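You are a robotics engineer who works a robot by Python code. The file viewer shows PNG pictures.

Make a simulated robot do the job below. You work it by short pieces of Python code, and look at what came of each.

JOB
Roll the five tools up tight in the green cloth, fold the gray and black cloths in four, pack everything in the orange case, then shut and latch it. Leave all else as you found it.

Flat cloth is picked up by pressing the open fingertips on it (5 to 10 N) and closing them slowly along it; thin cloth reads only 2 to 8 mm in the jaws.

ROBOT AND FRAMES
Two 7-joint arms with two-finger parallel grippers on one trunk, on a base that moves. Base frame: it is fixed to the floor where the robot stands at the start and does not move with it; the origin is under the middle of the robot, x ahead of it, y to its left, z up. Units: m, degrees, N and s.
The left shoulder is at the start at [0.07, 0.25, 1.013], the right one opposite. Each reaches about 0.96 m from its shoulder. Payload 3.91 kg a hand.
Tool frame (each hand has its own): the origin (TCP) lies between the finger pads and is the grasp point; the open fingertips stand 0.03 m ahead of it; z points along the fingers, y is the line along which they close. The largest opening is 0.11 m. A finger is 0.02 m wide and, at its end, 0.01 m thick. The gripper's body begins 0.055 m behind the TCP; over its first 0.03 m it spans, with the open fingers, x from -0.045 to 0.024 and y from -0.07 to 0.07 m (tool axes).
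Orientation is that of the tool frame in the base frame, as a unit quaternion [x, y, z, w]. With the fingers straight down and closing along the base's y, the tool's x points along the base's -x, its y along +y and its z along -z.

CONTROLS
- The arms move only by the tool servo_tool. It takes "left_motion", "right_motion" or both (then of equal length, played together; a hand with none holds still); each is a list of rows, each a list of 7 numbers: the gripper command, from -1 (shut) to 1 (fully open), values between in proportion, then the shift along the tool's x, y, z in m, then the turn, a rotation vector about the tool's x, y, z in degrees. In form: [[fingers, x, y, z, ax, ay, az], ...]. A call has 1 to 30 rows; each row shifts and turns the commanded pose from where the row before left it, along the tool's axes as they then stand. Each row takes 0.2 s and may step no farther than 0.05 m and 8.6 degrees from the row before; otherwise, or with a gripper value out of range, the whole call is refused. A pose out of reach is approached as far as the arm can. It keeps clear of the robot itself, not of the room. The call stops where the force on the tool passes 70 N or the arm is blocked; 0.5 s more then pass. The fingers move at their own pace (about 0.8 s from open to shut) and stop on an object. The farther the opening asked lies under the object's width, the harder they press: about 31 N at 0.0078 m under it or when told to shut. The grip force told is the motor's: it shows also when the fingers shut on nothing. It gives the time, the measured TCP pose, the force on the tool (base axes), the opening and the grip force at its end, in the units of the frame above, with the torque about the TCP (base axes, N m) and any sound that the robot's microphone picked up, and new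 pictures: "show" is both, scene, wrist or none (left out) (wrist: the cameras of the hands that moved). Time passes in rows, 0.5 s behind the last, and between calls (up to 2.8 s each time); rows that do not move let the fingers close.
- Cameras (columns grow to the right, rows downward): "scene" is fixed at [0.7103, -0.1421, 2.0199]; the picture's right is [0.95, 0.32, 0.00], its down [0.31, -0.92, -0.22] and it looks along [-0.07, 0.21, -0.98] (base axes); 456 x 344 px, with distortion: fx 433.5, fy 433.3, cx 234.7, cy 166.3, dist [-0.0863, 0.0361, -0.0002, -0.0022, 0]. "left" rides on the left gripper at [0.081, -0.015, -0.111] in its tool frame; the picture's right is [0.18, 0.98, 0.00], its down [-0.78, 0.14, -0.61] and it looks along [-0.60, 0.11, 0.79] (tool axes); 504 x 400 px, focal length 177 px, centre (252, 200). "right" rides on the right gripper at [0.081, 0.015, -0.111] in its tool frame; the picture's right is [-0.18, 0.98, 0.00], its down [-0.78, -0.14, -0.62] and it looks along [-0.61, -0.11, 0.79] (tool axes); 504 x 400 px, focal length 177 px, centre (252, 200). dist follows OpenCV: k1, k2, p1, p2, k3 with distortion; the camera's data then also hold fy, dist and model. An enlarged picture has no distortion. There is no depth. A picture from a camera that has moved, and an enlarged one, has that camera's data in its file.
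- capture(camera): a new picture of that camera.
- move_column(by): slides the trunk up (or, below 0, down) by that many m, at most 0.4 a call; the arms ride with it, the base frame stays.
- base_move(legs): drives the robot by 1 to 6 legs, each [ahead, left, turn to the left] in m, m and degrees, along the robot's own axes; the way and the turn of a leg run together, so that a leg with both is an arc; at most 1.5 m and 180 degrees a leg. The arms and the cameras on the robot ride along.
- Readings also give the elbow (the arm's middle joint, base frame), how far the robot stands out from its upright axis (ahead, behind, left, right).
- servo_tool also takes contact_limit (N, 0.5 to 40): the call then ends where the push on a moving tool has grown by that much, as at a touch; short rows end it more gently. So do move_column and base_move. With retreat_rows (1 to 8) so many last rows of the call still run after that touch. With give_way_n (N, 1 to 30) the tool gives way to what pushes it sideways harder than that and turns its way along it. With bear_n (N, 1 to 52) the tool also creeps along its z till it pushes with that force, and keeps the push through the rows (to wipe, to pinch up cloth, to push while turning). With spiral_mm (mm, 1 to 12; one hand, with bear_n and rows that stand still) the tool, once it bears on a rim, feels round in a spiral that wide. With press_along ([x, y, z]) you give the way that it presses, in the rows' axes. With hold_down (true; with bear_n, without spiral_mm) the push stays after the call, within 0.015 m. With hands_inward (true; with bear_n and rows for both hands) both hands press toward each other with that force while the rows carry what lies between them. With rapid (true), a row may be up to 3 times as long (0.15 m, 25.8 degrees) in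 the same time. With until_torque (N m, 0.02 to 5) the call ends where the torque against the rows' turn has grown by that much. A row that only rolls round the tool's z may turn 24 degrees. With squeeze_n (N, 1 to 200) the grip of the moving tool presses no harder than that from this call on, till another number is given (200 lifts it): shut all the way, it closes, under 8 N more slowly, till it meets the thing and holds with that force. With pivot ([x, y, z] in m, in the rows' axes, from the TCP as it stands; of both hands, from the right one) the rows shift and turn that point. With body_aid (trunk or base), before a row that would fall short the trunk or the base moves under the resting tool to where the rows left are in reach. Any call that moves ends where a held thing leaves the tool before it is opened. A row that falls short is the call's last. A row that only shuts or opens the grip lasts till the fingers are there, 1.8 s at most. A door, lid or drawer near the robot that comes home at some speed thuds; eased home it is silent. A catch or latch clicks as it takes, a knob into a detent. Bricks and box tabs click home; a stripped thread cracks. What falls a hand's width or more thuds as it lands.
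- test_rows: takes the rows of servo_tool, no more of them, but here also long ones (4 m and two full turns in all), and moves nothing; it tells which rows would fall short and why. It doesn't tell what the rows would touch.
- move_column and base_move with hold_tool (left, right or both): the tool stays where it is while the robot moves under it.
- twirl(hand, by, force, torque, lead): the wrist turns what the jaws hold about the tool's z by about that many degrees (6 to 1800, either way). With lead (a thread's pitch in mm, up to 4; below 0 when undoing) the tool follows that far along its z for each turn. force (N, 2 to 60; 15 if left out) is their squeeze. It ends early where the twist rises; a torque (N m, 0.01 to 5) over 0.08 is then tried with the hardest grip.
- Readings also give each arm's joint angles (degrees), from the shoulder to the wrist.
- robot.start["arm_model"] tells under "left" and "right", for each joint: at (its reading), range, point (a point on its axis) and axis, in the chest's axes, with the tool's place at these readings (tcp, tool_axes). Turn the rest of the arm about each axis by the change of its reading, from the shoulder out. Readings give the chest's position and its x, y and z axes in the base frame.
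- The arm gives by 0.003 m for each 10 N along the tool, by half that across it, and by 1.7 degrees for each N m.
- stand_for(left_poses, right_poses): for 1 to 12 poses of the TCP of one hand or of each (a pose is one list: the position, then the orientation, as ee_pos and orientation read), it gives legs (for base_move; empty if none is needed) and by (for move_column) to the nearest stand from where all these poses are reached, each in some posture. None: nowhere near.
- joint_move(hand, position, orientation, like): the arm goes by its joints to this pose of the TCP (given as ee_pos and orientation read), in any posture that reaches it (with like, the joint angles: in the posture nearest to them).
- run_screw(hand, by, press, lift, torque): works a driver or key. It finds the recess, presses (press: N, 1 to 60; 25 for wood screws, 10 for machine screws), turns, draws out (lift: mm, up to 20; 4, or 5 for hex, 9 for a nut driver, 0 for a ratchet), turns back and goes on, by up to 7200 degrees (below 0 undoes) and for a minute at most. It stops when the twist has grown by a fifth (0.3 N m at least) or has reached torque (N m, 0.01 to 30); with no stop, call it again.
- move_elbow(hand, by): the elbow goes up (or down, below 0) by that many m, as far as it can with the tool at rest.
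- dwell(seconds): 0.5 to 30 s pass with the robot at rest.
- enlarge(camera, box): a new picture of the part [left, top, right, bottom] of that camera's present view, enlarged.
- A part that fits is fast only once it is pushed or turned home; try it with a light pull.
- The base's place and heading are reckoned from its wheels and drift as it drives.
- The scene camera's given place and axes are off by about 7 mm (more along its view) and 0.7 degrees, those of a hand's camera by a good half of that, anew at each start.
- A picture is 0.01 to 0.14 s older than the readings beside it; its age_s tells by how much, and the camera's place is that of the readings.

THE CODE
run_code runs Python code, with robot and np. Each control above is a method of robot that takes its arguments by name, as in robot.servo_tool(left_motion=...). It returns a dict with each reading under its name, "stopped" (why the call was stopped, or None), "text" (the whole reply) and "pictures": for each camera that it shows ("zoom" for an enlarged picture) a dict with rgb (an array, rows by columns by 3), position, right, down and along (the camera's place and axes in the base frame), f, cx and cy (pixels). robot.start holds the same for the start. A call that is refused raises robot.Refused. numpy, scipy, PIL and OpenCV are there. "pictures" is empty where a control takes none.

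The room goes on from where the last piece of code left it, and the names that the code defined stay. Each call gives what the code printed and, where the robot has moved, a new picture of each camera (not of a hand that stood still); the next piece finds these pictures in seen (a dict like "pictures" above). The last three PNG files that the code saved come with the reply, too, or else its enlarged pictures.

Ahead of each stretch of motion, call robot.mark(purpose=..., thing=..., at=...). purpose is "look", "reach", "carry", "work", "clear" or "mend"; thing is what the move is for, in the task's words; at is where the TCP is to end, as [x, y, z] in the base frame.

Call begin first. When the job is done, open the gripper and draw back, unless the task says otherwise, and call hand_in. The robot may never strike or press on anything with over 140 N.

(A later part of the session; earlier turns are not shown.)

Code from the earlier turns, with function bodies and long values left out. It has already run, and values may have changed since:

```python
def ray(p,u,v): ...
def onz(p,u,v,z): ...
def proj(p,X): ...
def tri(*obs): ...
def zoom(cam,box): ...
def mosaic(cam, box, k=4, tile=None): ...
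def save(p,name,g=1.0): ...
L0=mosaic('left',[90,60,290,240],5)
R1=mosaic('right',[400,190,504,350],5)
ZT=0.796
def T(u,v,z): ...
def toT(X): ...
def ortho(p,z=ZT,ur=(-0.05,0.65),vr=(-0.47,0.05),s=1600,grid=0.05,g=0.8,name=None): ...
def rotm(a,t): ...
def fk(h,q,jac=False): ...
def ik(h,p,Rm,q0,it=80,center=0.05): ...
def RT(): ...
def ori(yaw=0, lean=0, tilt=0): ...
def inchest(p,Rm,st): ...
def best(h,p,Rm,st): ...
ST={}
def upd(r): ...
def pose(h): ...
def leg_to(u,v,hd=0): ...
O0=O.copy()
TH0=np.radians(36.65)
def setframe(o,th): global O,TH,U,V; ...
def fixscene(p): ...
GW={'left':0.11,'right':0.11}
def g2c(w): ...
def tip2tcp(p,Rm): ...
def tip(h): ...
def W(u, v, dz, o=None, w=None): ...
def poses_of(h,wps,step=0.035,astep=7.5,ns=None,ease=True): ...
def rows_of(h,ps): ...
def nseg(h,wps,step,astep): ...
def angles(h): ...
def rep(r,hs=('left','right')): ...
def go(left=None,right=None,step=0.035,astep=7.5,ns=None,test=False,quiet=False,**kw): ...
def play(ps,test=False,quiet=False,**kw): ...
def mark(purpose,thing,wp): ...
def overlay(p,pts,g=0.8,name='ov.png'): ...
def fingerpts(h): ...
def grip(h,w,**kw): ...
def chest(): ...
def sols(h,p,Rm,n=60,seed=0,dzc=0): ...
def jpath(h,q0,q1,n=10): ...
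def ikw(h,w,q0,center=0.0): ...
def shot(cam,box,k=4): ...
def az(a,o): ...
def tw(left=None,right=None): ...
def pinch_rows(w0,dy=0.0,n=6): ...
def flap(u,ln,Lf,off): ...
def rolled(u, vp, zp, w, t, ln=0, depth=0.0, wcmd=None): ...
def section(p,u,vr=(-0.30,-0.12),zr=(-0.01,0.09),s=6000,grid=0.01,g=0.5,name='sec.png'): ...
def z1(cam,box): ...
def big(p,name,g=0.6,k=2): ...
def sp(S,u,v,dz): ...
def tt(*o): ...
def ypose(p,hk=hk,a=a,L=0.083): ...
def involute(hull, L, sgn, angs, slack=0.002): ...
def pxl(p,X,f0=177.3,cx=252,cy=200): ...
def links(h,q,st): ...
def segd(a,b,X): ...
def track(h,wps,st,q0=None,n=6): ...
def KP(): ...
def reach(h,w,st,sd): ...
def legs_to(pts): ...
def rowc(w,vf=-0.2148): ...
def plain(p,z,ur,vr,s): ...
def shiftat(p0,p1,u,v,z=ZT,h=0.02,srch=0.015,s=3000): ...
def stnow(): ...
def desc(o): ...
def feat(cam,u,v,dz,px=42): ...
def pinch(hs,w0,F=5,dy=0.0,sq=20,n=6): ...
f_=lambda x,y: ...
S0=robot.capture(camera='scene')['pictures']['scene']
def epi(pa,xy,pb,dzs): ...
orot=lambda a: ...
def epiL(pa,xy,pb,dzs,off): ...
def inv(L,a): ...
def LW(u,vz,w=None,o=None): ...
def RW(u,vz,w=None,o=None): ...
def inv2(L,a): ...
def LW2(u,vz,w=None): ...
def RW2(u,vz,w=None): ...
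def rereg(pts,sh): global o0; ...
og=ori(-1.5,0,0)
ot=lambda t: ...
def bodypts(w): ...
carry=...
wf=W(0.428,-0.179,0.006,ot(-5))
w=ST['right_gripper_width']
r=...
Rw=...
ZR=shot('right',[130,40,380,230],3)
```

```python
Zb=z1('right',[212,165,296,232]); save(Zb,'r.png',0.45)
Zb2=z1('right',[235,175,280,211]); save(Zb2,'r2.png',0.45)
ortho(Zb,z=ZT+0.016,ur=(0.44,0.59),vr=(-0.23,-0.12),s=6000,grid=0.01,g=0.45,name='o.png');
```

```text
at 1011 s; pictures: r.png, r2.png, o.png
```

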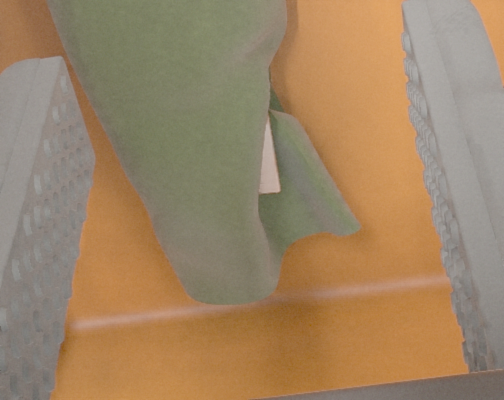

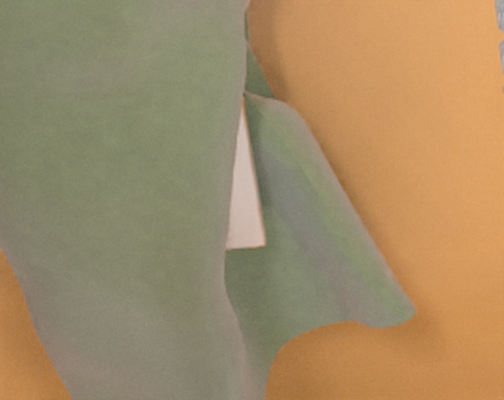

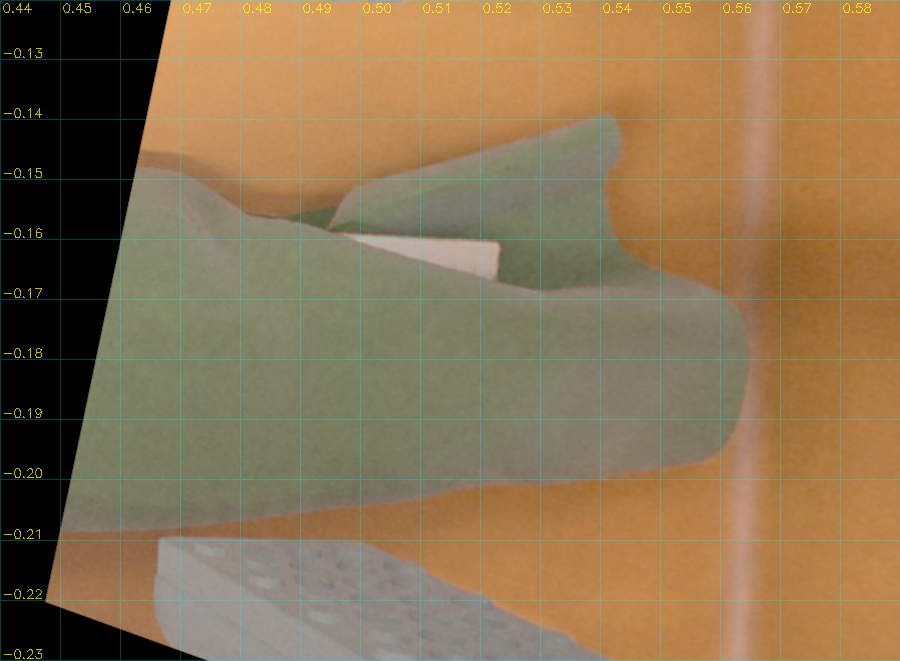

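```python
for k,v in ST.items(): print(k,v)
am=robot.start['arm_model']
for h in ('left','right'):
    print(h,{k:(v if k!='joints' else [(j['range']) for j in v]) for k,v in am[h].items()} if isinstance(am[h],dict) else am[h])
SS=shot('scene',[270,0,420,130],6); save(SS,'s.png',0.7)
```

```text
stopped None
clock 1011.2
left_ee_pos [0.3455, 0.2139, 0.9458]
left_orientation [-0.233, 0.967, 0.024, 0.101]
left_force [-0.9, -0.6, -0.1]
left_wrist_torque [0.08, -0.11, -0.01]
left_gripper_width 0.0306
left_finger_force 0.0
left_joint angles [92.8, 28.3, -110.3, 143.3, -114.9, 82.6, -60.5]
left_elbow [0.289, 0.5542, 1.223]
right_ee_pos [0.8456, 0.0574, 0.9533]
right_orientation [-0.298, 0.954, 0.0, 0.0]
right_force [-0.4, 0.6, -0.3]
right_wrist_torque [-0.08, -0.04, 0.0]
right_gripper_width 0.0498
right_finger_force 0.0
right_joint angles [79.8, 35.8, -82.4, 72.5, 81.5, -88.9, 27.3]
right_elbow [0.6501, -0.262, 1.1552]
trunk travel left (down, up) [-0.647, 0.293]
robot x, y, heading [0.0822, -0.0179, 25.7]
stands out [0.77, 0.29, 0.5, 0.54]
chest position [0.0902, -0.0131, 1.2117]
chest axes [[0.9004, 0.4351, -0.0042], [-0.4351, 0.9004, 0.0004], [0.0039, 0.0014, 1.0]]
arm_model {'left': {'at': [159.28, 21.45, -109.61, 73.98, -29.97, 115.45, -124.76], 'range': [[-66.0, 170.0], [-23.0, 147.0], [-147.0, 147.0], [2.0, 144.0], [-164.0, 164.0], [-115.0, 115.0], [-172.0, 172.0]], 'point': [[0.0673, 0.1748, 0.0004], [0.0673, 0.2504, 0.0004], [0.1066, 0.2944, 0.105], [0.2068, 0.3793, 0.353], [0.2709, 0.3034, 0.4204], [0.3989, 0.1168, 0.5305], [0.3993, 0.1165, 0.4755]], 'axis': [[0.0, -1.0, 0.0004], [-0.9363, 0.0002, 0.3513], [-0.327, -0.366, -0.8713], [0.8388, 0.3122, -0.446], [-0.5086, 0.7416, -0.4374], [0.8237, 0.5671, 0.0037], [-0.008, 0.005, 1.0]], 'slides': [False, False, False,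 False, False, False, False], 'tcp': [0.4004, 0.1158, 0.3405], 'tool_axes': [[-1.0, 0.0037, -0.008], [0.0038, 1.0, -0.005], [0.008, -0.005, -1.0]]}, 'right': {'at': [164.43, 33.19, -126.71, 84.41, -33.94, 110.03, -138.83], 'range': [[-66.0, 170.0], [-23.0, 147.0], [-147.0, 147.0], [2.0, 144.0], [-164.0, 164.0], [-115.0, 115.0], [-172.0, 172.0]], 'point': [[0.0673, -0.174, 0.0006], [0.0673, -0.2496, 0.0006], [0.094, -0.3152, 0.0975], [0.1702, -0.455, 0.3287], [0.2575, -0.3944, 0.3846], [0.4364, -0.2398, 0.4705], [0.4362, -0.2397, 0.4155]], 'axis': [[0.0, -1.0, 0.0004], [0.964, -0.0001, -0.2659], [0.2225, -0.547, 0.807], [-0.6858, 0.5005, 0.5284], [0.7113, 0.6145, 0.3412], [-0.6549, 0.7557, 0.0043], [-0.0039, 0.0023, -1.0]], 'slides': [False, False, False, False, False, False, False], 'tcp': [0.4357, -0.2394, 0.2805], 'tool_axes': [[-1.0, 0.0045, 0.0039], [0.0045, 1.0, 0.0023], [-0.0039, 0.0023, -1.0]]}}
right joints allow a turn about the tool's z of [140.0, -200.0]
stopped in row 9 (right hand) the force on the tool changed by as much as was asked; the commanded pose now lies on the row's line, as far along as the tool got
left_mean force [-0.82, -0.68, -0.06]
right_mean force [-0.5, 0.32, 0.35]
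stopped in row 7 (right hand) the force on the tool changed by as much as was asked; the commanded pose now lies on the row's line, as far along as the tool got
stopped in row 6 (right hand) the held thing left the tool; the commanded pose is now the measured one
left joints allow a turn about the tool's z of [140.0, -250.0]
stopped in row 5 (right hand) the force on the tool changed by as much as was asked; the commanded pose now lies on the row's line, as far along as the tool got
stopped in row 6 (left hand) the force on the tool changed by as much as was asked; the commanded pose now lies on the row's line, as far along as the tool got
stopped in row 5 (left hand) the force on the tool changed by as much as was asked; the commanded pose now lies on the row's line, as far along as the tool got
left hand out of reach, approached as far as the arm can row 9 (row 9: joint 4 at its end (1 is at the shoulder); short by 0.009 m and 1.0 degrees)
right_still pressing with 25
stopped in row 8 (left hand) the force on the tool changed by as much as was asked; the commanded pose now lies on the row's line, as far along as the tool got
stopped in row 14 (left hand) the force on the tool changed by as much as was asked; the commanded pose now lies on the row's line, as far along as the tool got
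stopped in row 7 (left hand) the force on the tool changed by as much as was asked; the commanded pose now lies on the row's line, as far along as the tool got
stopped in row 3 (left hand) the force on the tool changed by as much as was asked; the commanded pose now lies on the row's line, as far along as the tool got
stopped in row 10 (right hand) the force on the tool changed by as much as was asked; the commanded pose now lies on the row's line, as far along as the tool got
stopped in row 22 (left hand) the force on the tool changed by as much as was asked; the commanded pose now lies on the row's line, as far along as the tool got
stopped in row 3 (right hand) the force on the tool changed by as much as was asked; the commanded pose now lies on the row's line, as far along as the tool got
stopped in row 1 (right hand) the force on the tool changed by as much as was asked; the commanded pose now lies on the row's line, as far along as the tool got
left {'at': [159.28, 21.45, -109.61, 73.98, -29.97, 115.45, -124.76], 'range': [[-66.0, 170.0], [-23.0, 147.0], [-147.0, 147.0], [2.0, 144.0], [-164.0, 164.0], [-115.0, 115.0], [-172.0, 172.0]], 'point': [[0.0673, 0.1748, 0.0004], [0.0673, 0.2504, 0.0004], [0.1066, 0.2944, 0.105], [0.2068, 0.3793, 0.353], [0.2709, 0.3034, 0.4204], [0.3989, 0.1168, 0.5305], [0.3993, 0.1165, 0.4755]], 'axis': [[0.0, -1.0, 0.0004], [-0.9363, 0.0002, 0.3513], [-0.327, -0.366, -0.8713], [0.8388, 0.3122, -0.446], [-0.5086, 0.7416, -0.4374], [0.8237, 0.5671, 0.0037], [-0.008, 0.005, 1.0]], 'slides': [False, False, False, False, False, False, False], 'tcp': [0.4004, 0.1158, 0.3405], 'tool_axes': [[-1.0, 0.0037, -0.008], [0.0038, 1.0, -0.005], [0.008, -0.005, -1.0]]}
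right {'at': [164.43, 33.19, -126.71, 84.41, -33.94, 110.03, -138.83], 'range': [[-66.0, 170.0], [-23.0, 147.0], [-147.0, 147.0], [2.0, 144.0], [-164.0, 164.0], [-115.0, 115.0], [-172.0, 172.0]], 'point': [[0.0673, -0.174, 0.0006], [0.0673, -0.2496, 0.0006], [0.094, -0.3152, 0.0975], [0.1702, -0.455, 0.3287], [0.2575, -0.3944, 0.3846], [0.4364, -0.2398, 0.4705], [0.4362, -0.2397, 0.4155]], 'axis': [[0.0, -1.0, 0.0004], [0.964, -0.0001, -0.2659], [0.2225, -0.547, 0.807], [-0.6858, 0.5005, 0.5284], [0.7113, 0.6145, 0.3412], [-0.6549, 0.7557, 0.0043], [-0.0039, 0.0023, -1.0]], 'slides': [False, False, False, False, False, False, False], 'tcp': [0.4357, -0.2394, 0.2805], 'tool_axes': [[-1.0, 0.0045, 0.0039], [0.0045, 1.0, 0.0023], [-0.0039, 0.0023, -1.0]]}
at 1011 s; pictures: s.png
```

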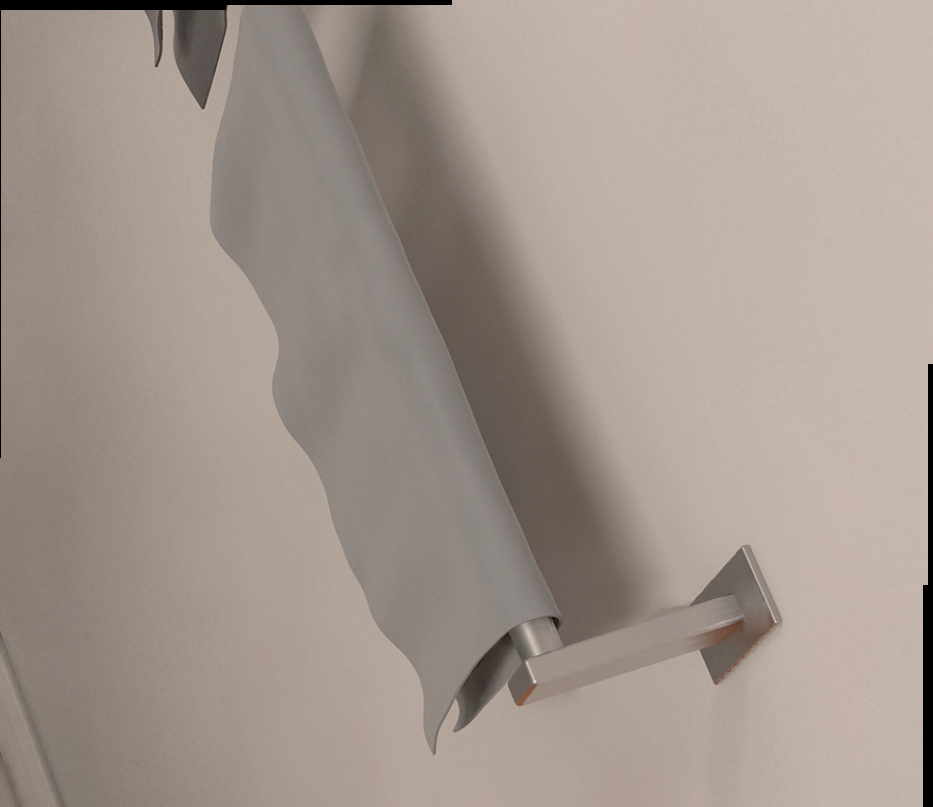

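```python
def WZ(u,v,z,o,w=None): return W(u,v,z-ZT,o,w)
st=stnow()
def show(h,wps,st,q0=None):
    o=track(h,wps,st,q0)
    for x in o: print('  ',h,x)
    return o[-1][0]
for lam in (20,30):
    print('lean',lam)
    oRr=ori(90,lam,0); oLr=ori(-90,lam,0)
    Rw=[W(0.39,-0.11,0.2,ori(15,5,0)),WZ(0.39,-0.04,1.15,ori(55,15,0)),WZ(0.46,0.02,1.28,oRr),WZ(0.525,0.02,1.205,oRr),WZ(0.47,0.02,1.28,oRr)]
    Lw=[WZ(0.2,0.27,1.0,ori(-25,15,0)),WZ(0.33,0.26,1.15,ori(-60,20,0)),WZ(0.46,0.25,1.28,oLr),WZ(0.525,0.25,1.205,oLr),WZ(0.47,0.25,1.28,oLr)]
    qR=show('right',Rw,st); qL=show('left',Lw,st); tw(Lw,Rw)
for stB in [(st[0],st[1],-40,st[3]),(st[0],st[1],-10.6,st[3])]:
    print(stB)
    show('right',[W(0.2,-0.245,0.16,ori(90,10,0)),W(0.08,-0.245,0.01,ori(90,35,0))],stB,qR)
    show('left',[W(0.2,-0.005,0.16,ori(-90,10,0)),W(0.08,-0.005,0.01,ori(-90,35,0)),W(0.12,0.05,0.1,ori(-40,10,-20)),W(0.12,0.005,0.0,ori(0,0,-50)),W(0.12,-0.12,0.13,ori(0,0,-15)),W(0.12,-0.255,0.01,ori(0,0,15)),W(0.12,-0.13,0.01,ori(0,0,0)),W(0.3,-0.11,0.27,ori(0,0,0)),W(0.39,-0.17,0.04,ori(0,0,0))],stB,qL)
```

```text
lean 20
   right ([85, 39, -82, 86, 83, -90, 21], np.float64(0.0), [0.06, -0.31, 1.19], [0.37, -0.11, 1.22], np.float64(0.144))
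   right ([100, 36, -82, 92, 88, -93, -9], np.float64(0.0), [0.07, -0.29, 1.28], [0.33, -0.04, 1.36], np.float64(0.251))
   right ([110, 20, -80, 69, 89, -97, -51], np.float64(0.0), [0.12, -0.2, 1.35], [0.38, 0.02, 1.49], np.float64(0.308))
   right ([102, 14, -78, 59, 81, -92, -57], np.float64(0.0), [0.15, -0.17, 1.3], [0.45, 0.02, 1.41], np.float64(0.266))
   right ([109, 18, -79, 66, 87, -97, -52], np.float64(0.0), [0.13, -0.19, 1.34], [0.39, 0.02, 1.49], np.float64(0.304))
   left ([103, 34, -104, 135, -100, 83, -93], np.float64(0.0), [0.25, 0.62, 1.29], [0.14, 0.27, 1.21], np.float64(0.588))
   left ([114, 35, -96, 114, -88, 89, -152], np.float64(0.0), [0.22, 0.63, 1.35], [0.25, 0.26, 1.36], np.float64(0.601))
   left ([114, 26, -85, 80, -89, 100, -172], np.float64(0.1793), [0.24, 0.57, 1.36], [0.38, 0.25, 1.49], np.float64(0.655))
   left ([111, 24, -95, 73, -90, 89, -172], np.float64(0.2073), [0.25, 0.55, 1.34], [0.45, 0.25, 1.41], np.float64(0.615))
   left ([114, 26, -86, 78, -89, 99, -172], np.float64(0.187), [0.24, 0.56, 1.37], [0.39, 0.25, 1.49], np.float64(0.655))
left hand would fall short: row 3, 4, 5 (row 3: joint 7 at its end (1 is at the shoulder); short by 0.114 m and 19.0 degrees; another posture of the arm reaches the last pose; with body_aid the robot looks for a place from which the rows are in reach)
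lean 30
   right ([85, 39, -82, 86, 83, -90, 21], np.float64(0.0), [0.06, -0.31, 1.19], [0.37, -0.11, 1.22], np.float64(0.144))
   right ([100, 36, -82, 92, 88, -93, -9], np.float64(0.0), [0.07, -0.29, 1.28], [0.33, -0.04, 1.36], np.float64(0.251))
   right ([108, 24, -79, 79, 82, -90, -45], np.float64(0.0), [0.11, -0.23, 1.33], [0.35, 0.02, 1.47], np.float64(0.3))
   right ([100, 19, -78, 70, 74, -85, -50], np.float64(0.0), [0.14, -0.2, 1.28], [0.42, 0.02, 1.4], np.float64(0.251))
   right ([107, 23, -78, 77, 81, -90, -47], np.float64(0.0), [0.11, -0.22, 1.33], [0.36, 0.02, 1.47], np.float64(0.294))
   left ([103, 34, -104, 135, -100, 83, -93], np.float64(0.0), [0.25, 0.62, 1.29], [0.14, 0.27, 1.21], np.float64(0.588))
   left ([114, 35, -96, 114, -88, 89, -152], np.float64(0.0), [0.22, 0.63, 1.35], [0.25, 0.26, 1.36], np.float64(0.601))
   left ([122, 28, -97, 88, -90, 89, -172], np.float64(0.1524), [0.21, 0.59, 1.4], [0.35, 0.25, 1.47], np.float64(0.646))
   left ([119, 26, -108, 82, -91, 77, -172], np.float64(0.1691), [0.23, 0.57, 1.39], [0.41, 0.25, 1.4], np.float64(0.608))
   left ([122, 28, -98, 86, -90, 88, -172], np.float64(0.1592), [0.22, 0.58, 1.4], [0.36, 0.25, 1.47], np.float64(0.646))
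left hand would fall short: row 3, 4, 5 (row 3: joint 7 at its end (1 is at the shoulder); short by 0.105 m and 19.0 degrees; another posture of the arm reaches the last pose; with body_aid the robot looks for a place from which the rows are in reach)
(np.float64(-0.2316), np.float64(0.24), -40, np.float64(1.2117))
   right ([82, 30, -84, 92, 79, -82, -68], np.float64(0.0), [-0.19, -0.36, 1.16], [0.16, -0.25, 1.17], np.float64(0.157))
   right ([48, 54, -75, 115, 45, -50, -63], np.float64(0.0), [-0.39, -0.36, 1.05], [-0.05, -0.25, 0.99], np.float64(0.347))
   left ([100, 28, -107, 117, -96, 81, -141], np.float64(0.0), [0.36, 0.29, 1.27], [0.16, -0.0, 1.17], np.float64(0.32))
   left ([90, -7, -128, 114, -116, 90, -102], np.float64(0.0), [0.24, 0.09, 1.2], [-0.05, -0.0, 0.99], np.float64(0.373))
   left ([81, 36, -106, 140, -133, 80, -69], np.float64(0.0), [0.38, 0.34, 1.16], [0.08, 0.12, 1.1], np.float64(0.458))
   left ([8, 40, -52, 128, -161, 50, -75], np.float64(0.0), [0.18, 0.54, 0.9], [0.12, 0.17, 0.94], np.float64(0.461))
   left ([79, 19, -90, 109, -110, 79, -49], np.float64(0.0), [0.34, 0.23, 1.14], [0.12, -0.06, 1.14], np.float64(0.289))
   left ([75, -19, -101, 39, -92, 90, -81], np.float64(0.0), [0.16, 0.04, 1.11], [0.12, -0.31, 1.02], np.float64(0.175))
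   left ([79, 9, -104, 91, -102, 74, -55], np.float64(0.0), [0.31, 0.17, 1.13], [0.12, -0.13, 1.03], np.float64(0.227))
   left ([102, 23, -97, 85, -78, 89, -79], np.float64(0.0), [0.35, 0.26, 1.29], [0.3, -0.11, 1.29], np.float64(0.249))
   left ([80, 11, -98, 52, -92, 77, -98], np.float64(0.0), [0.32, 0.18, 1.14], [0.39, -0.17, 1.06], np.float64(0.106))
(np.float64(-0.2316), np.float64(0.24), -10.6, np.float64(1.2117))
   right ([71, 75, -75, 117, 79, -81, -59], np.float64(0.0), [-0.17, -0.41, 1.18], [0.16, -0.25, 1.17], np.float64(0.157))
   right ([28, 93, -76, 130, 13, -32, -19], np.float64(0.0), [-0.28, -0.41, 1.22], [-0.05, -0.24, 0.99], np.float64(0.347))
   left ([99, -6, -104, 94, -91, 78, -160], np.float64(0.0), [0.25, 0.34, 1.27], [0.16, -0.0, 1.17], np.float64(0.32))
   left ([79, -23, -119, 98, -127, 94, -128], np.float64(0.0082), [0.2, 0.24, 1.13], [-0.04, -0.0, 0.99], np.float64(0.425))
   left ([85, 7, -105, 120, -123, 70, -87], np.float64(0.0), [0.28, 0.43, 1.17], [0.08, 0.12, 1.1], np.float64(0.458))
   left ([39, 20, -82, 111, -144, 46, -83], np.float64(0.0), [0.14, 0.54, 0.91], [0.12, 0.17, 0.94], np.float64(0.461))
   left ([85, -14, -97, 86, -100, 70, -68], np.float64(0.0), [0.23, 0.29, 1.18], [0.12, -0.06, 1.14], np.float64(0.289))
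   left ([64, -23, -95, 21, -112, 96, -94], np.float64(0.5396), [0.17, 0.24, 1.06], [0.37, -0.04, 0.93], np.float64(0.21))
   left ([71, -23, -101, 64, -104, 80, -78], np.float64(0.0296), [0.18, 0.24, 1.09], [0.14, -0.12, 1.02], np.float64(0.219))
   left ([100, -21, -94, 47, -78, 91, -102], np.float64(0.0), [0.21, 0.25, 1.27], [0.3, -0.11, 1.29], np.float64(0.249))
   left ([77, -20, -99, 19, -92, 79, -117], np.float64(0.2474), [0.21, 0.26, 1.13], [0.45, -0.01, 1.04], np.float64(0.262))
at 1011 s; pictures: scene
```

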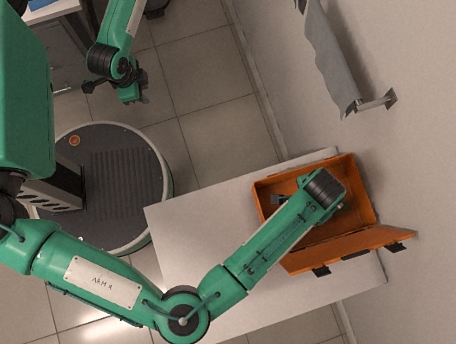

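```python
oT=ori(90,25,0)
Rw=[W(0.39,-0.11,0.2,ori(15,5,0),0.045),WZ(0.385,-0.04,1.13,ori(50,14,0),0.045),WZ(0.43,0.005,1.255,ori(80,22,0),0.045),WZ(0.49,0.017,1.28,oT,0.045)]
Lw=[WZ(0.19,0.28,1.0,ori(15,15,0),0.035),WZ(0.30,0.275,1.13,ori(50,19,0),0.045),WZ(0.42,0.262,1.255,ori(80,23,0),0.045),WZ(0.49,0.255,1.28,oT,0.045)]
r=tw(Lw,Rw)
if 'every row' in r['text']:
    mark('reach','gray cloth',Rw[-1])
    go(left=Lw,right=Rw,ns=[4,5,5,4])
    ZR=shot('right',[130,40,400,240],3); save(ZR,'r.png',0.7)
    ZL=shot('left',[110,0,400,240],3); save(ZL,'l.png',0.7)
    x,y=proj(S0,T(0.45,-0.17,ZT+0.02))[0]
    save(z1('scene',[x-50,y-38,x+50,y+38]),'s.png',0.55)
```

```text
every row is in reach
t 1015.9 stopped: None
  left tip [0.4894 0.2551] dz 0.4844 z [ 0.42 -0.   -0.91] y [-0.91 -0.   -0.42] w 0.0459 gf 0.0 F [-0.8  0.1  0. ] q [116, 27, -90, 79, -92, 95, -28] elb [0.23 0.57 1.38]
  right tip [0.4892 0.0173] dz 0.4836 z [ 0.42 -0.   -0.91] y [-0.91 -0.   -0.42] w 0.0468 gf 0.0 F [ 0.1  0.4 -0.2] q [106, 19, -75, 68, 81, -95, -52] elb [ 0.13 -0.19  1.33]
  > left joints allow a turn about the tool's z of: [140.0, -200.0]
  > right joints allow a turn about the tool's z of: [230.0, -120.0]
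at 1016 s; pictures: scene, right, left, r.png, l.png, s.png
```

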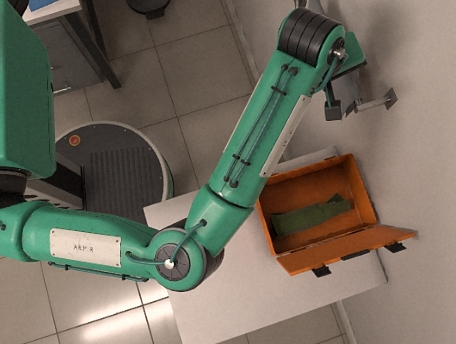

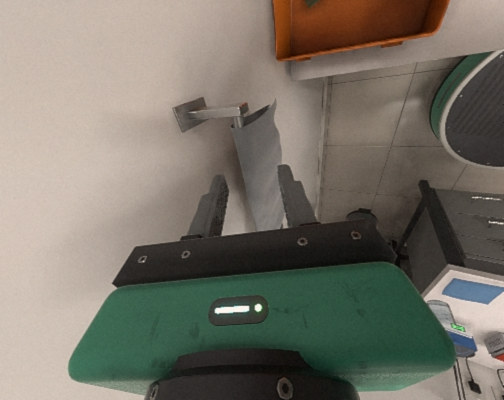

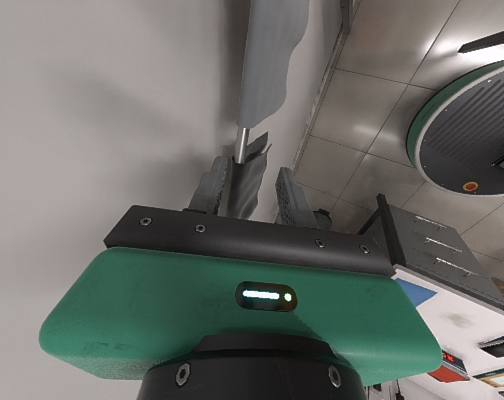

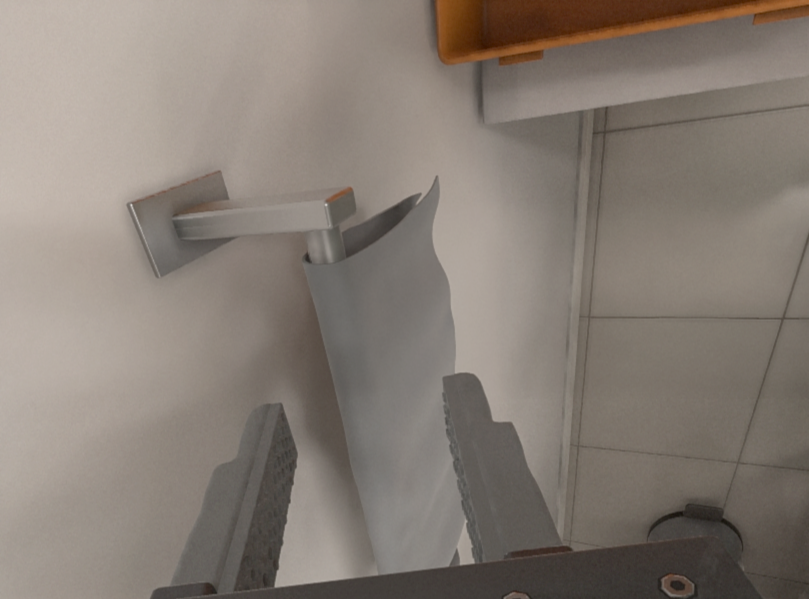

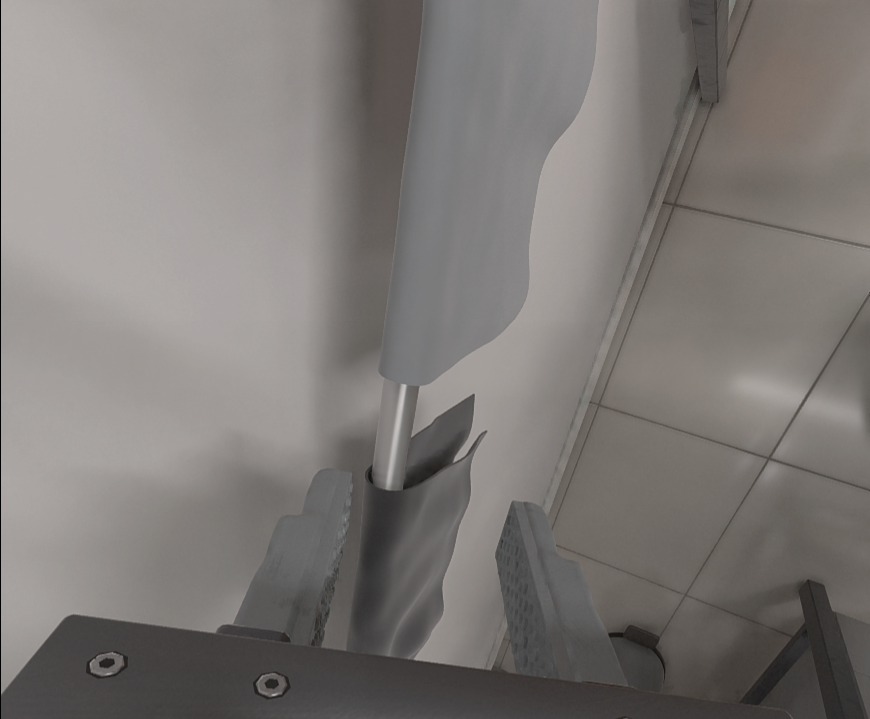

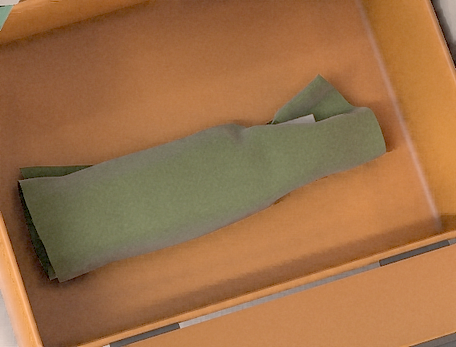

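```python
Zr=z1('right',[215,88,295,152]); save(Zr,'r.png',0.7)
Zl=z1('left',[215,100,295,175]); save(Zl,'l.png',0.7)
def t3(*o):
    X,e=tri(*o); return toT(X).round(4),np.round(e,4)
print('front corner',t3((SS,433,754),(ZR,437,177)))
print('back corner',t3((SS,457,731),(ZR,418,194)))
print('bracket',t3((SS,537,685),(ZR,326,198)),t3((SS,519,705),(ZR,352,187)),t3((SS,523,660),(ZR,329,226)))
print('plate',t3((SS,781,622),(ZR,129,204)),t3((SS,747,546),(ZR,157,277)),t3((SS,717,684),(ZR,220,171)))
print('black corners',t3((SS,203,108),(ZL,486,431)),t3((SS,157,67),(ZL,474,394)),t3((SS,203,108),(ZL,474,394)),t3((SS,157,67),(ZL,486,431)))
```

```text
front corner (array([ 0.4937, -0.0277,  1.1852]), array([0.0021, 0.0021]))
back corner (array([ 0.5009, -0.0239,  1.1909]), array([0.001, 0.001]))
bracket (array([ 0.5054, -0.0353,  1.2537]), array([0.0016, 0.0016])) (array([ 0.5025, -0.036 ,  1.242 ]), array([0.0009, 0.0009])) (array([ 0.5009, -0.0292,  1.2626]), array([0.0021, 0.0021]))
plate (array([ 0.5884, -0.039 ,  1.2489]), array([0.0021, 0.0021])) (array([ 0.5883, -0.0129,  1.2495]), array([0.0027, 0.0027])) (array([ 0.5839, -0.0401,  1.2008]), array([0.0016, 0.0016]))
black corners (array([0.5555, 0.3234, 1.0134]), array([0.0105, 0.0105])) (array([0.5094, 0.2575, 1.1612]), array([0.0093, 0.0093])) (array([0.5452, 0.2867, 1.0695]), array([0.0015, 0.0015])) (array([0.5283, 0.3028, 1.0821]), array([0.0007, 0.0007]))
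at 1016 s; pictures: r.png, l.png
```

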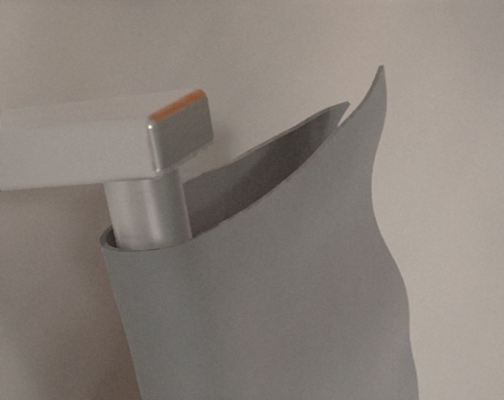

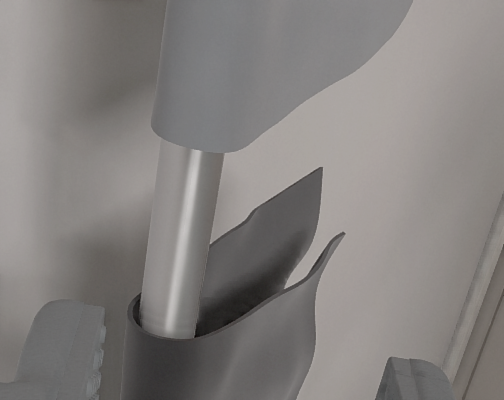

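```python
def ispic(p): return isinstance(p,dict) and 'rgb' in p and 'position' in p
out=[]
for k,v in list(globals().items()):
    if k.startswith('_'): continue
    if ispic(v): out.append((k,v))
for k,p in out:
    X=T(0.52,0.05,1.17); a=(X-np.array(p['position']))@np.array(p['along'])
    x,y=proj(p,X)[0]; H,Wd=p['rgb'].shape[:2]
    if a>0 and -200<x<Wd+200 and -200<y<H+200: print(k,toT(p['position']).round(2),p['rgb'].shape,round(p['f']),round(x),round(y))
print(O0,np.degrees(TH0))
for c in ('left','right'):
    p=robot.start['pictures'][c]; print(c,p['position'],p['along'])
```

```text
S0 [ 0.19 -0.23  2.02] (344, 456, 3) 434 342 86
L0 [0.03 0.19 1.46] (900, 1000, 3) 886 961 1059
S1 [ 0.19 -0.23  2.02] (698, 777, 3) 2168 363 450
R1 [-0.14 -0.09  1.4 ] (799, 519, 3) 886 550 350
PL [ 0.   -0.21  0.93] (400, 504, 3) 177 351 515
Lc [-0.08 -0.05  1.07] (400, 504, 3) 177 249 401
ZR [ 0.42 -0.06  1.4 ] (599, 809, 3) 532 416 349
SS [ 0.2  -0.23  2.02] (807, 933, 3) 2601 418 542
Zr [ 0.42 -0.06  1.4 ] (400, 504, 3) 1108 338 427
[ 0.41524264 -0.07474331  0.        ] 36.65
left [0.327  0.0999 1.461 ] [ 0.6069  0.1057 -0.7877]
right [ 0.3632 -0.2252  1.4019] [ 0.5968 -0.1085 -0.7951]
at 1016 s; pictures: none, as the robot has not moved
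```

```python
R1f=fixscene(R1); L0f=fixscene(L0)
save(R1,'r.png',0.7); save(L0,'l.png',0.7)
print(proj(R1f,T(0.51,-0.03,1.22)),proj(L0f,T(0.51,0.28,1.22)))
```

```text
[[438.84698279 514.8533988 ]] [[1414.94382382 1025.72714774]]
at 1016 s; pictures: r.png, l.png
```

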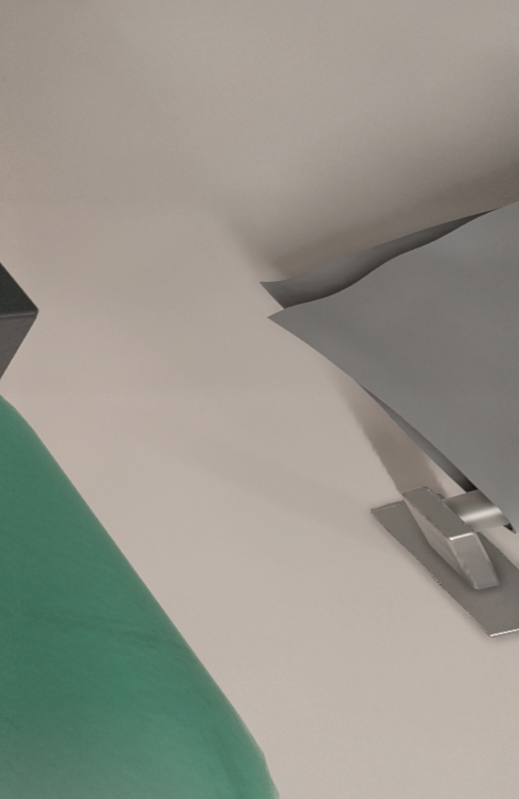

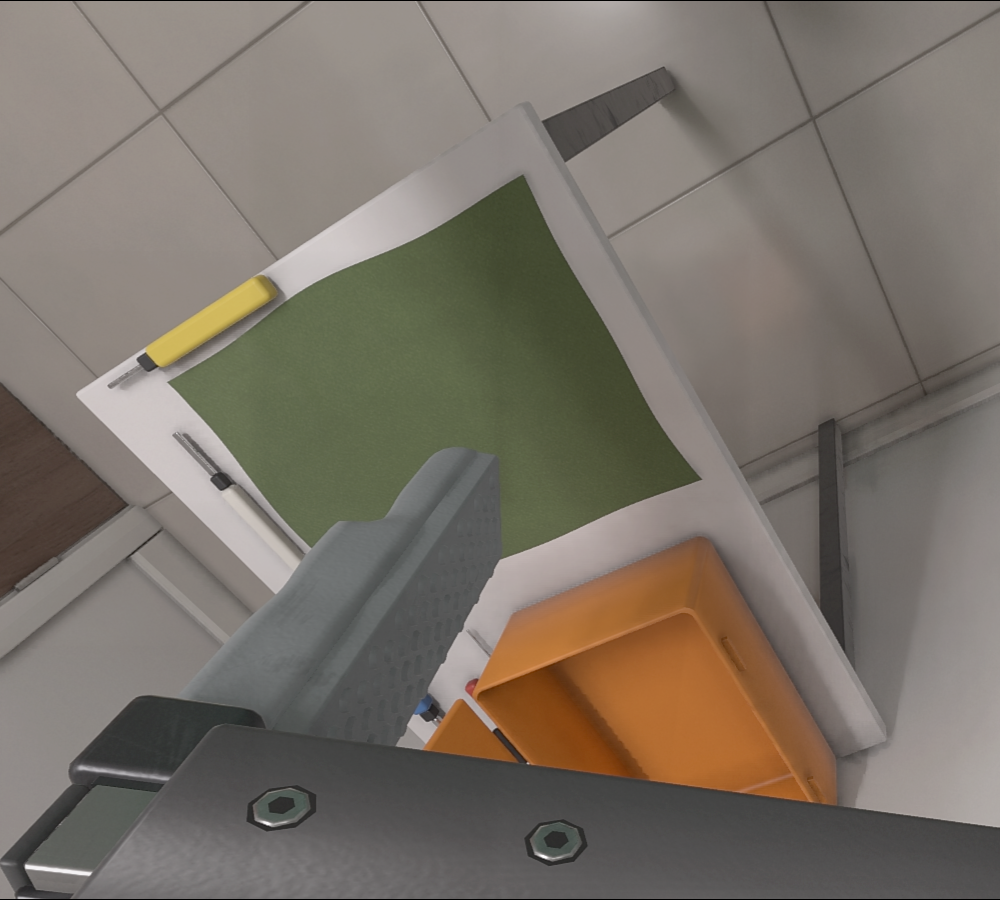

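```python
print('front corner',t3((R1f,268,318),(Zr,382,66)))
print('back corner',t3((R1f,261,282),(Zr,347,102)))
print('bracket top -v',t3((R1f,450,540),(Zr,150,121)),'bottom -v',t3((R1f,403,493),(Zr,204,90)),'top +v',t3((R1f,474,534),(Zr,158,172)))
print('plate',t3((R1f,490,635),(ZR,129,204)),t3((R1f,371,510),(ZR,220,171)))
# rail silhouettes: plane through camera
def onz(p,x,y,z):
    o,d=ray(p,x,y); return toT(o+d*((z-o[2])/d[2])).round(4)
for z in (1.22,1.225,1.23,1.235):
    print(z,'R rail',onz(Zr,112,215,z),onz(Zr,187,215,z),'cloth back edge',onz(Zr,100,243,z),'| L rail',onz(Zl,150,230,z),onz(Zl,211,235,z),'gray edge',onz(Zl,152,128,z),onz(Zl,200,150,z+0.009),'black edge',onz(Zl,170,338,z+0.009))
```

```text
front corner (array([ 0.5191, -0.0179,  1.121 ]), array([0.0007, 0.0007]))
back corner (array([ 0.5393, -0.0058,  1.0945]), array([0.0003, 0.0003]))
bracket top -v (array([ 0.5211, -0.0318,  1.2263]), array([0.0012, 0.0012])) bottom -v (array([ 0.5211, -0.0317,  1.2061]), array([0.0009, 0.0009])) top +v (array([ 0.5215, -0.0239,  1.2264]), array([0.001, 0.001]))
plate (array([ 0.5937, -0.0414,  1.243 ]), array([0.0013, 0.0013])) (array([ 0.5944, -0.0409,  1.187 ]), array([0.0008, 0.0008]))
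1.22 R rail [ 0.5367 -0.0149  1.22  ] [ 0.5213 -0.014   1.22  ] cloth back edge [ 0.5407 -0.0101  1.22  ] | L rail [0.5389 0.2637 1.22  ] [0.5233 0.2596 1.22  ] gray edge [0.5417 0.2407 1.22  ] [0.5253 0.2386 1.229 ] black edge [0.5255 0.2838 1.229 ]
1.225 R rail [ 0.5334 -0.0162  1.225 ] [ 0.5184 -0.0154  1.225 ] cloth back edge [ 0.5373 -0.0116  1.225 ] | L rail [0.5364 0.2614 1.225 ] [0.5212 0.2574 1.225 ] gray edge [0.5391 0.2389 1.225 ] [0.5231 0.2369 1.234 ] black edge [0.5233 0.2808 1.234 ]
1.23 R rail [ 0.5301 -0.0176  1.23  ] [ 0.5155 -0.0167  1.23  ] cloth back edge [ 0.5339 -0.0131  1.23  ] | L rail [0.5339 0.2591 1.23  ] [0.5192 0.2552 1.23  ] gray edge [0.5366 0.2372 1.23  ] [0.5208 0.2351 1.239 ] black edge [0.521  0.2778 1.239 ]
1.235 R rail [ 0.5268 -0.0189  1.235 ] [ 0.5126 -0.0181  1.235 ] cloth back edge [ 0.5305 -0.0145  1.235 ] | L rail [0.5315 0.2567 1.235 ] [0.5171 0.2529 1.235 ] gray edge [0.534  0.2355 1.235 ] [0.5186 0.2333 1.244 ] black edge [0.5188 0.2748 1.244 ]
at 1016 s; pictures: none, as the robot has not moved
```

```python
def RAILW(c,v,depth,side=0.0,w=None,o=None):
    # tips 'depth' past the rail's centre along the fingers, 'side' along tool y (toward the robot)
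    o=oT if o is None else o
    X=T(c[0],v,c[1])+depth*o[:,2]+side*o[:,1]
    return (X-0.03*o[:,2],o,w)
CR=(0.5315,1.216); CL=(0.531,1.220)
wr=RAILW(CR,0.011,-0.018,w=0.031); wl=RAILW(CL,0.221,-0.018,w=0.031)
mark('reach','gray cloth',wr)
go(left=[RAILW(CL,0.225,-0.045,w=0.034),wl],right=[RAILW(CR,0.012,-0.045,w=0.034),wr],ns=[2,3])
Zr2=z1('right',[205,90,305,190]); save(Zr2,'r.png',0.7)
Zl2=z1('left',[205,105,305,205]); save(Zl2,'l.png',0.7)
```

```text
t 1017.4 stopped: None
  left tip [0.5228 0.2211] dz 0.4400 z [ 0.42  0.   -0.91] y [-0.91 -0.   -0.42] w 0.0321 gf 0.1 F [-1.3  0.4  0. ] q [113, 22, -93, 73, -94, 90, -29] elb [0.25 0.54 1.36]
  right tip [0.5242 0.0106] dz 0.4360 z [ 0.43 -0.   -0.9 ] y [-0.9   0.   -0.43] w 0.0318 gf 0.1 F [ 0.3  0.6 -0.4] q [103, 18, -78, 64, 79, -90, -54] elb [ 0.14 -0.19  1.31]
  > left joints allow a turn about the tool's z of: [140.0, -200.0]
  > right joints allow a turn about the tool's z of: [230.0, -110.0]
at 1017 s; pictures: scene, right, left, r.png, l.png
```

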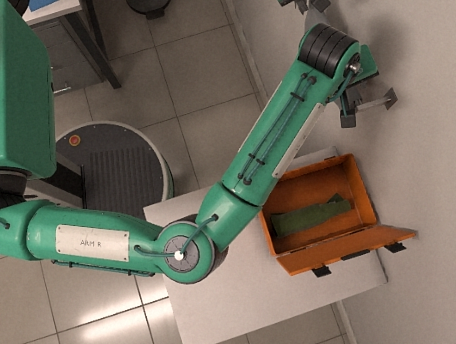

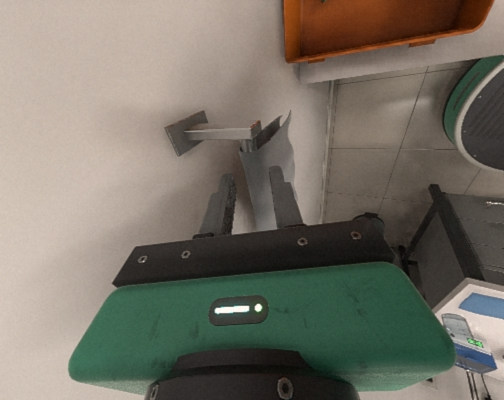

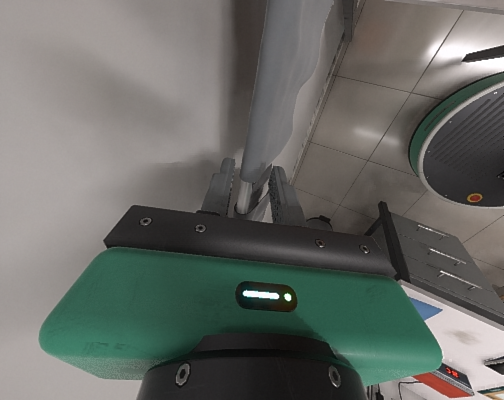

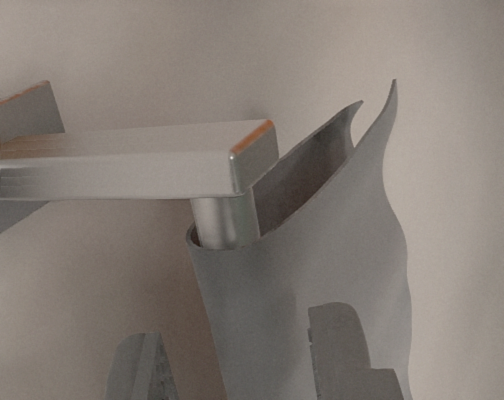

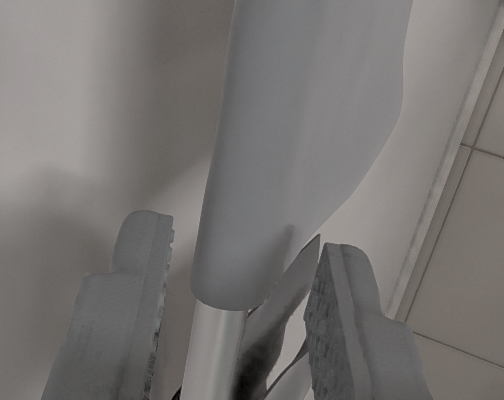

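```python
print('R bracket',t3((Zr,150,121),(Zr2,231,155)),t3((Zr,204,90),(Zr2,272,121)))
print('R corners',t3((Zr,382,66),(Zr2,394,80)),t3((Zr,347,102),(Zr2,360,101)))
print('L gray edge top',t3((Zl,190,149),(Zl2,228,310)),'back side',t3((Zl,152,127),(Zl2,191,285)))
print('L black back corner',t3((Zl,322,167),(Zl2,319,234)))
def intool(h,X):
    p,Rm=pose(h); return (Rm.T@(X-p)-[0,0,0.03]).round(4)
def rayat(h,p,x,y,dep):
    o,d=ray(p,x,y); a=intool(h,o); b=pose(h)[1].T@d; return (a+b*(dep-a[2])/b[2]).round(4)
for dep in (0.012,0.018,0.024):
    print(dep,'R rail',rayat('right',Zr2,193,212,dep),rayat('right',Zr2,257,212,dep),'L rail',rayat('left',Zl2,191,345,dep),rayat('left',Zl2,243,345,dep),'edge',rayat('left',Zl2,228,310,dep-0.008))
print('pads',rayat('right',Zr2,160,333,0),rayat('right',Zr2,309,308,0),rayat('left',Zl2,172,216,0),rayat('left',Zl2,324,244,0))
```

```text
R bracket (array([ 0.5206, -0.0308,  1.2275]), array([0.0001, 0.0001])) (array([ 0.5209, -0.0308,  1.2066]), array([0.0001, 0.0001]))
R corners (array([ 0.5197, -0.017 ,  1.1199]), array([0.0001, 0.0001])) (array([ 0.5402, -0.0051,  1.0927]), array([0.0002, 0.0002]))
L gray edge top (array([0.5252, 0.2375, 1.2328]), array([0.0007, 0.0007])) back side (array([0.5372, 0.2375, 1.2286]), array([0.0001, 0.0001]))
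L black back corner (array([0.5358, 0.2746, 1.1051]), array([0.0001, 0.0001]))
0.012 R rail [ 0.0286 -0.006   0.012 ] [0.0261 0.0076 0.012 ] L rail [-0.0347 -0.0073  0.012 ] [-0.0322  0.0065  0.012 ] edge [-0.0162 -0.0002  0.004 ]
0.018 R rail [ 0.0265 -0.0068  0.018 ] [0.024  0.0074 0.018 ] L rail [-0.0393 -0.007   0.018 ] [-0.0367  0.0073  0.018 ] edge [-0.0203  0.0004  0.01  ]
0.024 R rail [ 0.0245 -0.0076  0.024 ] [0.0218 0.0071 0.024 ] L rail [-0.0439 -0.0068  0.024 ] [-0.0412  0.0081  0.024 ] edge [-0.0244  0.001   0.016 ]
pads [ 0.0074 -0.0177  0.    ] [0.0075 0.0158 0.    ] [ 0.0088 -0.0166  0.    ] [0.0079 0.0176 0.    ]
at 1017 s; pictures: none, as the robot has not moved
```

```python
CR=(0.5315,1.217); CL=(0.5293,1.2245)
mark('work','gray cloth',RAILW(CR,0.011,0.023,-0.008))
go(left=[RAILW(CL,0.220,0.006,-0.004,0.031)],right=[RAILW(CR,0.010,0.006,-0.004,0.031)],ns=[3],quiet=True)
g=g2c(0.031)
r=upd(robot.servo_tool(left_motion=[[g,0,0,0,0,0,0]]*4,right_motion=[[g,0,0,0,0,0,0]]*4,bear_n=3,press_along=[0,-1,0])); rep(r)
def relrail(h,c):
    p,Rm=pose(h); X=T(c[0],toT(p)[1],c[1]); return intool(h,X)
print(relrail('left',CL),relrail('right',CR))
```

```text
t 1020.1 stopped: None
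  left tip [0.5375 0.2199] dz 0.4255 z [ 0.42 -0.   -0.91] y [-0.91 -0.   -0.42] w 0.0321 gf 0.1 F [-1.1 -0.1 -0.4] q [111, 21, -93, 71, -95, 88, -30] elb [0.25 0.53 1.35]
  right tip [0.5392 0.0101] dz 0.4188 z [ 0.42  0.   -0.91] y [-0.91 -0.   -0.42] w 0.0318 gf 0.4 F [-0.4  0.8 -0.5] q [102, 16, -78, 61, 78, -88, -56] elb [ 0.14 -0.18  1.3 ]
  > left joints allow a turn about the tool's z of: [140.0, -200.0]
  > right joints allow a turn about the tool's z of: [230.0, -110.0]
[-0.0001  0.0062 -0.0062] [ 0.      0.006  -0.0052]
at 1021 s; pictures: scene, right, left
```

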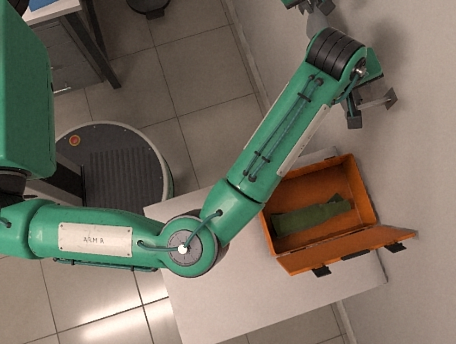

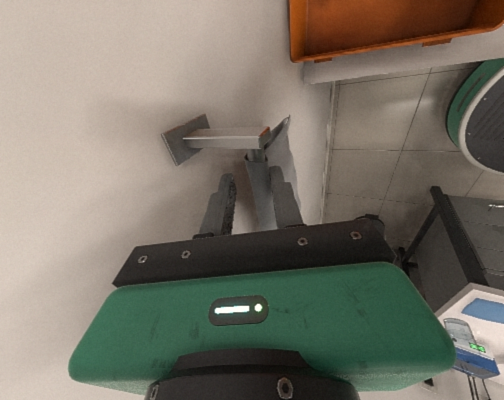

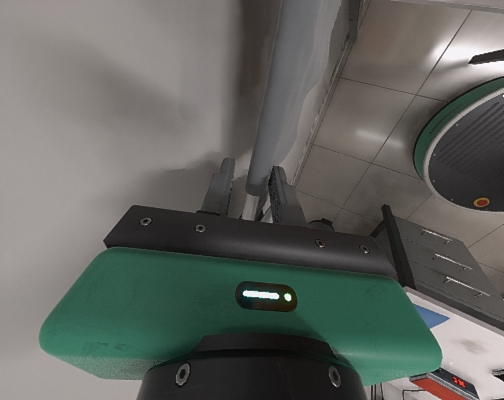

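```python
r=upd(robot.servo_tool(left_motion=[[g,0,-0.001,0,0,0,0]]+[[g,0,0,0,0,0,0]]*3,right_motion=[[g,0,-0.001,0,0,0,0]]+[[g,0,0,0,0,0,0]]*3,bear_n=3,press_along=[0,-1,0])); rep(r)
print(relrail('left',CL),relrail('right',CR))
Fl=pose('left')[1].T@np.array(ST['left_force']); Fr=pose('right')[1].T@np.array(ST['right_force']); print(Fl,Fr)
if Fl[1]>2 and Fr[1]>1.2:
    rows=[[g,0,0,0.0042,0,0,0]]*4
    r=upd(robot.servo_tool(left_motion=rows,right_motion=rows,bear_n=3,press_along=[0,-1,0])); rep(r)
    print(relrail('left',CL),relrail('right',CR))
Zr3=z1('right',[205,90,305,190]); save(Zr3,'r.png',0.7)
```

```text
t 1021.7 stopped: None
  left tip [0.5389 0.2194] dz 0.4256 z [ 0.42 -0.   -0.91] y [-0.91 -0.   -0.42] w 0.0321 gf 0.1 F [-1.2  0.1 -0.2] q [111, 21, -93, 71, -95, 88, -30] elb [0.25 0.53 1.35]
  right tip [0.5397 0.0102] dz 0.4190 z [ 0.42  0.   -0.91] y [-0.91 -0.   -0.42] w 0.0324 gf 1.4 F [-3.3  0.4 -1.6] q [102, 16, -78, 60, 78, -88, -57] elb [ 0.14 -0.18  1.3 ]
  > left joints allow a turn about the tool's z of: [140.0, -200.0]
  > right joints allow a turn about the tool's z of: [230.0, -110.0]
[-0.0001  0.0075 -0.0067] [-0.      0.0066 -0.0052]
[-0.11027438  1.13629263 -0.31093185] [-0.43538019  3.65152484  0.08252553]
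at 1022 s; pictures: scene, r.png
```

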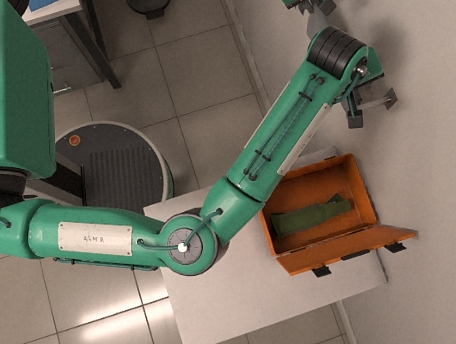

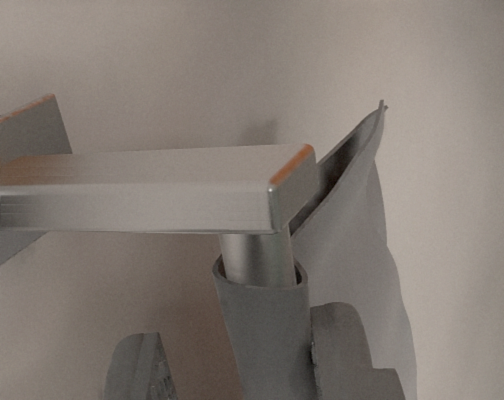

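```python
r=upd(robot.servo_tool(left_motion=[[g,0,-0.0008,0,0,0,0]]+[[g,0,0,0,0,0,0]]*4,bear_n=3.5,press_along=[0,-1,0])); rep(r,['left'])
Fl=pose('left')[1].T@np.array(ST['left_force']); Fr=pose('right')[1].T@np.array(ST['right_force']); print(Fl,Fr,relrail('left',CL))
if Fl[1]>2.3 and Fr[1]>1.2:
    rows=[[g,0,0,0.0042,0,0,0]]*4
    r=upd(robot.servo_tool(left_motion=rows,right_motion=rows,bear_n=3.5,press_along=[0,-1,0])); rep(r)
    print(relrail('left',CL),relrail('right',CR))
Zr3=z1('right',[215,90,315,190]); save(Zr3,'r.png',0.7)
```

```text
t 1023.2 stopped: None
  left tip [0.5393 0.2195] dz 0.4264 z [ 0.42 -0.   -0.91] y [-0.91 -0.   -0.42] w 0.0324 gf 1.0 F [-2.6 -0.  -1. ] q [111, 21, -93, 70, -95, 88, -30] elb [0.25 0.53 1.35]
  > left joints allow a turn about the tool's z of: [140.0, -200.0]
[ 0.04069435  2.81482911 -0.21232294] [-0.69727803  3.61318661  0.76071407] [-0.      0.0082 -0.0061]
t 1024.5 stopped: None
  left tip [0.5467 0.2193] dz 0.4115 z [ 0.42 -0.   -0.91] y [-0.91 -0.   -0.42] w 0.0327 gf 1.7 F [-4.6  0.2 -1. ] q [110, 20, -94, 70, -95, 87, -30] elb [0.25 0.53 1.34]
  right tip [0.5462 0.0104] dz 0.4044 z [ 0.42  0.   -0.91] y [-0.91 -0.   -0.42] w 0.0324 gf 1.7 F [-3.5  0.7 -1.3] q [101, 16, -78, 59, 78, -87, -57] elb [ 0.15 -0.17  1.29]
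  > left joints allow a turn about the tool's z of: [140.0, -200.0]
  > right joints allow a turn about the tool's z of: [230.0, -110.0]
[-0.0001  0.0085 -0.0227] [-0.      0.0064 -0.0213]
at 1025 s; pictures: scene, right, left, r.png
```

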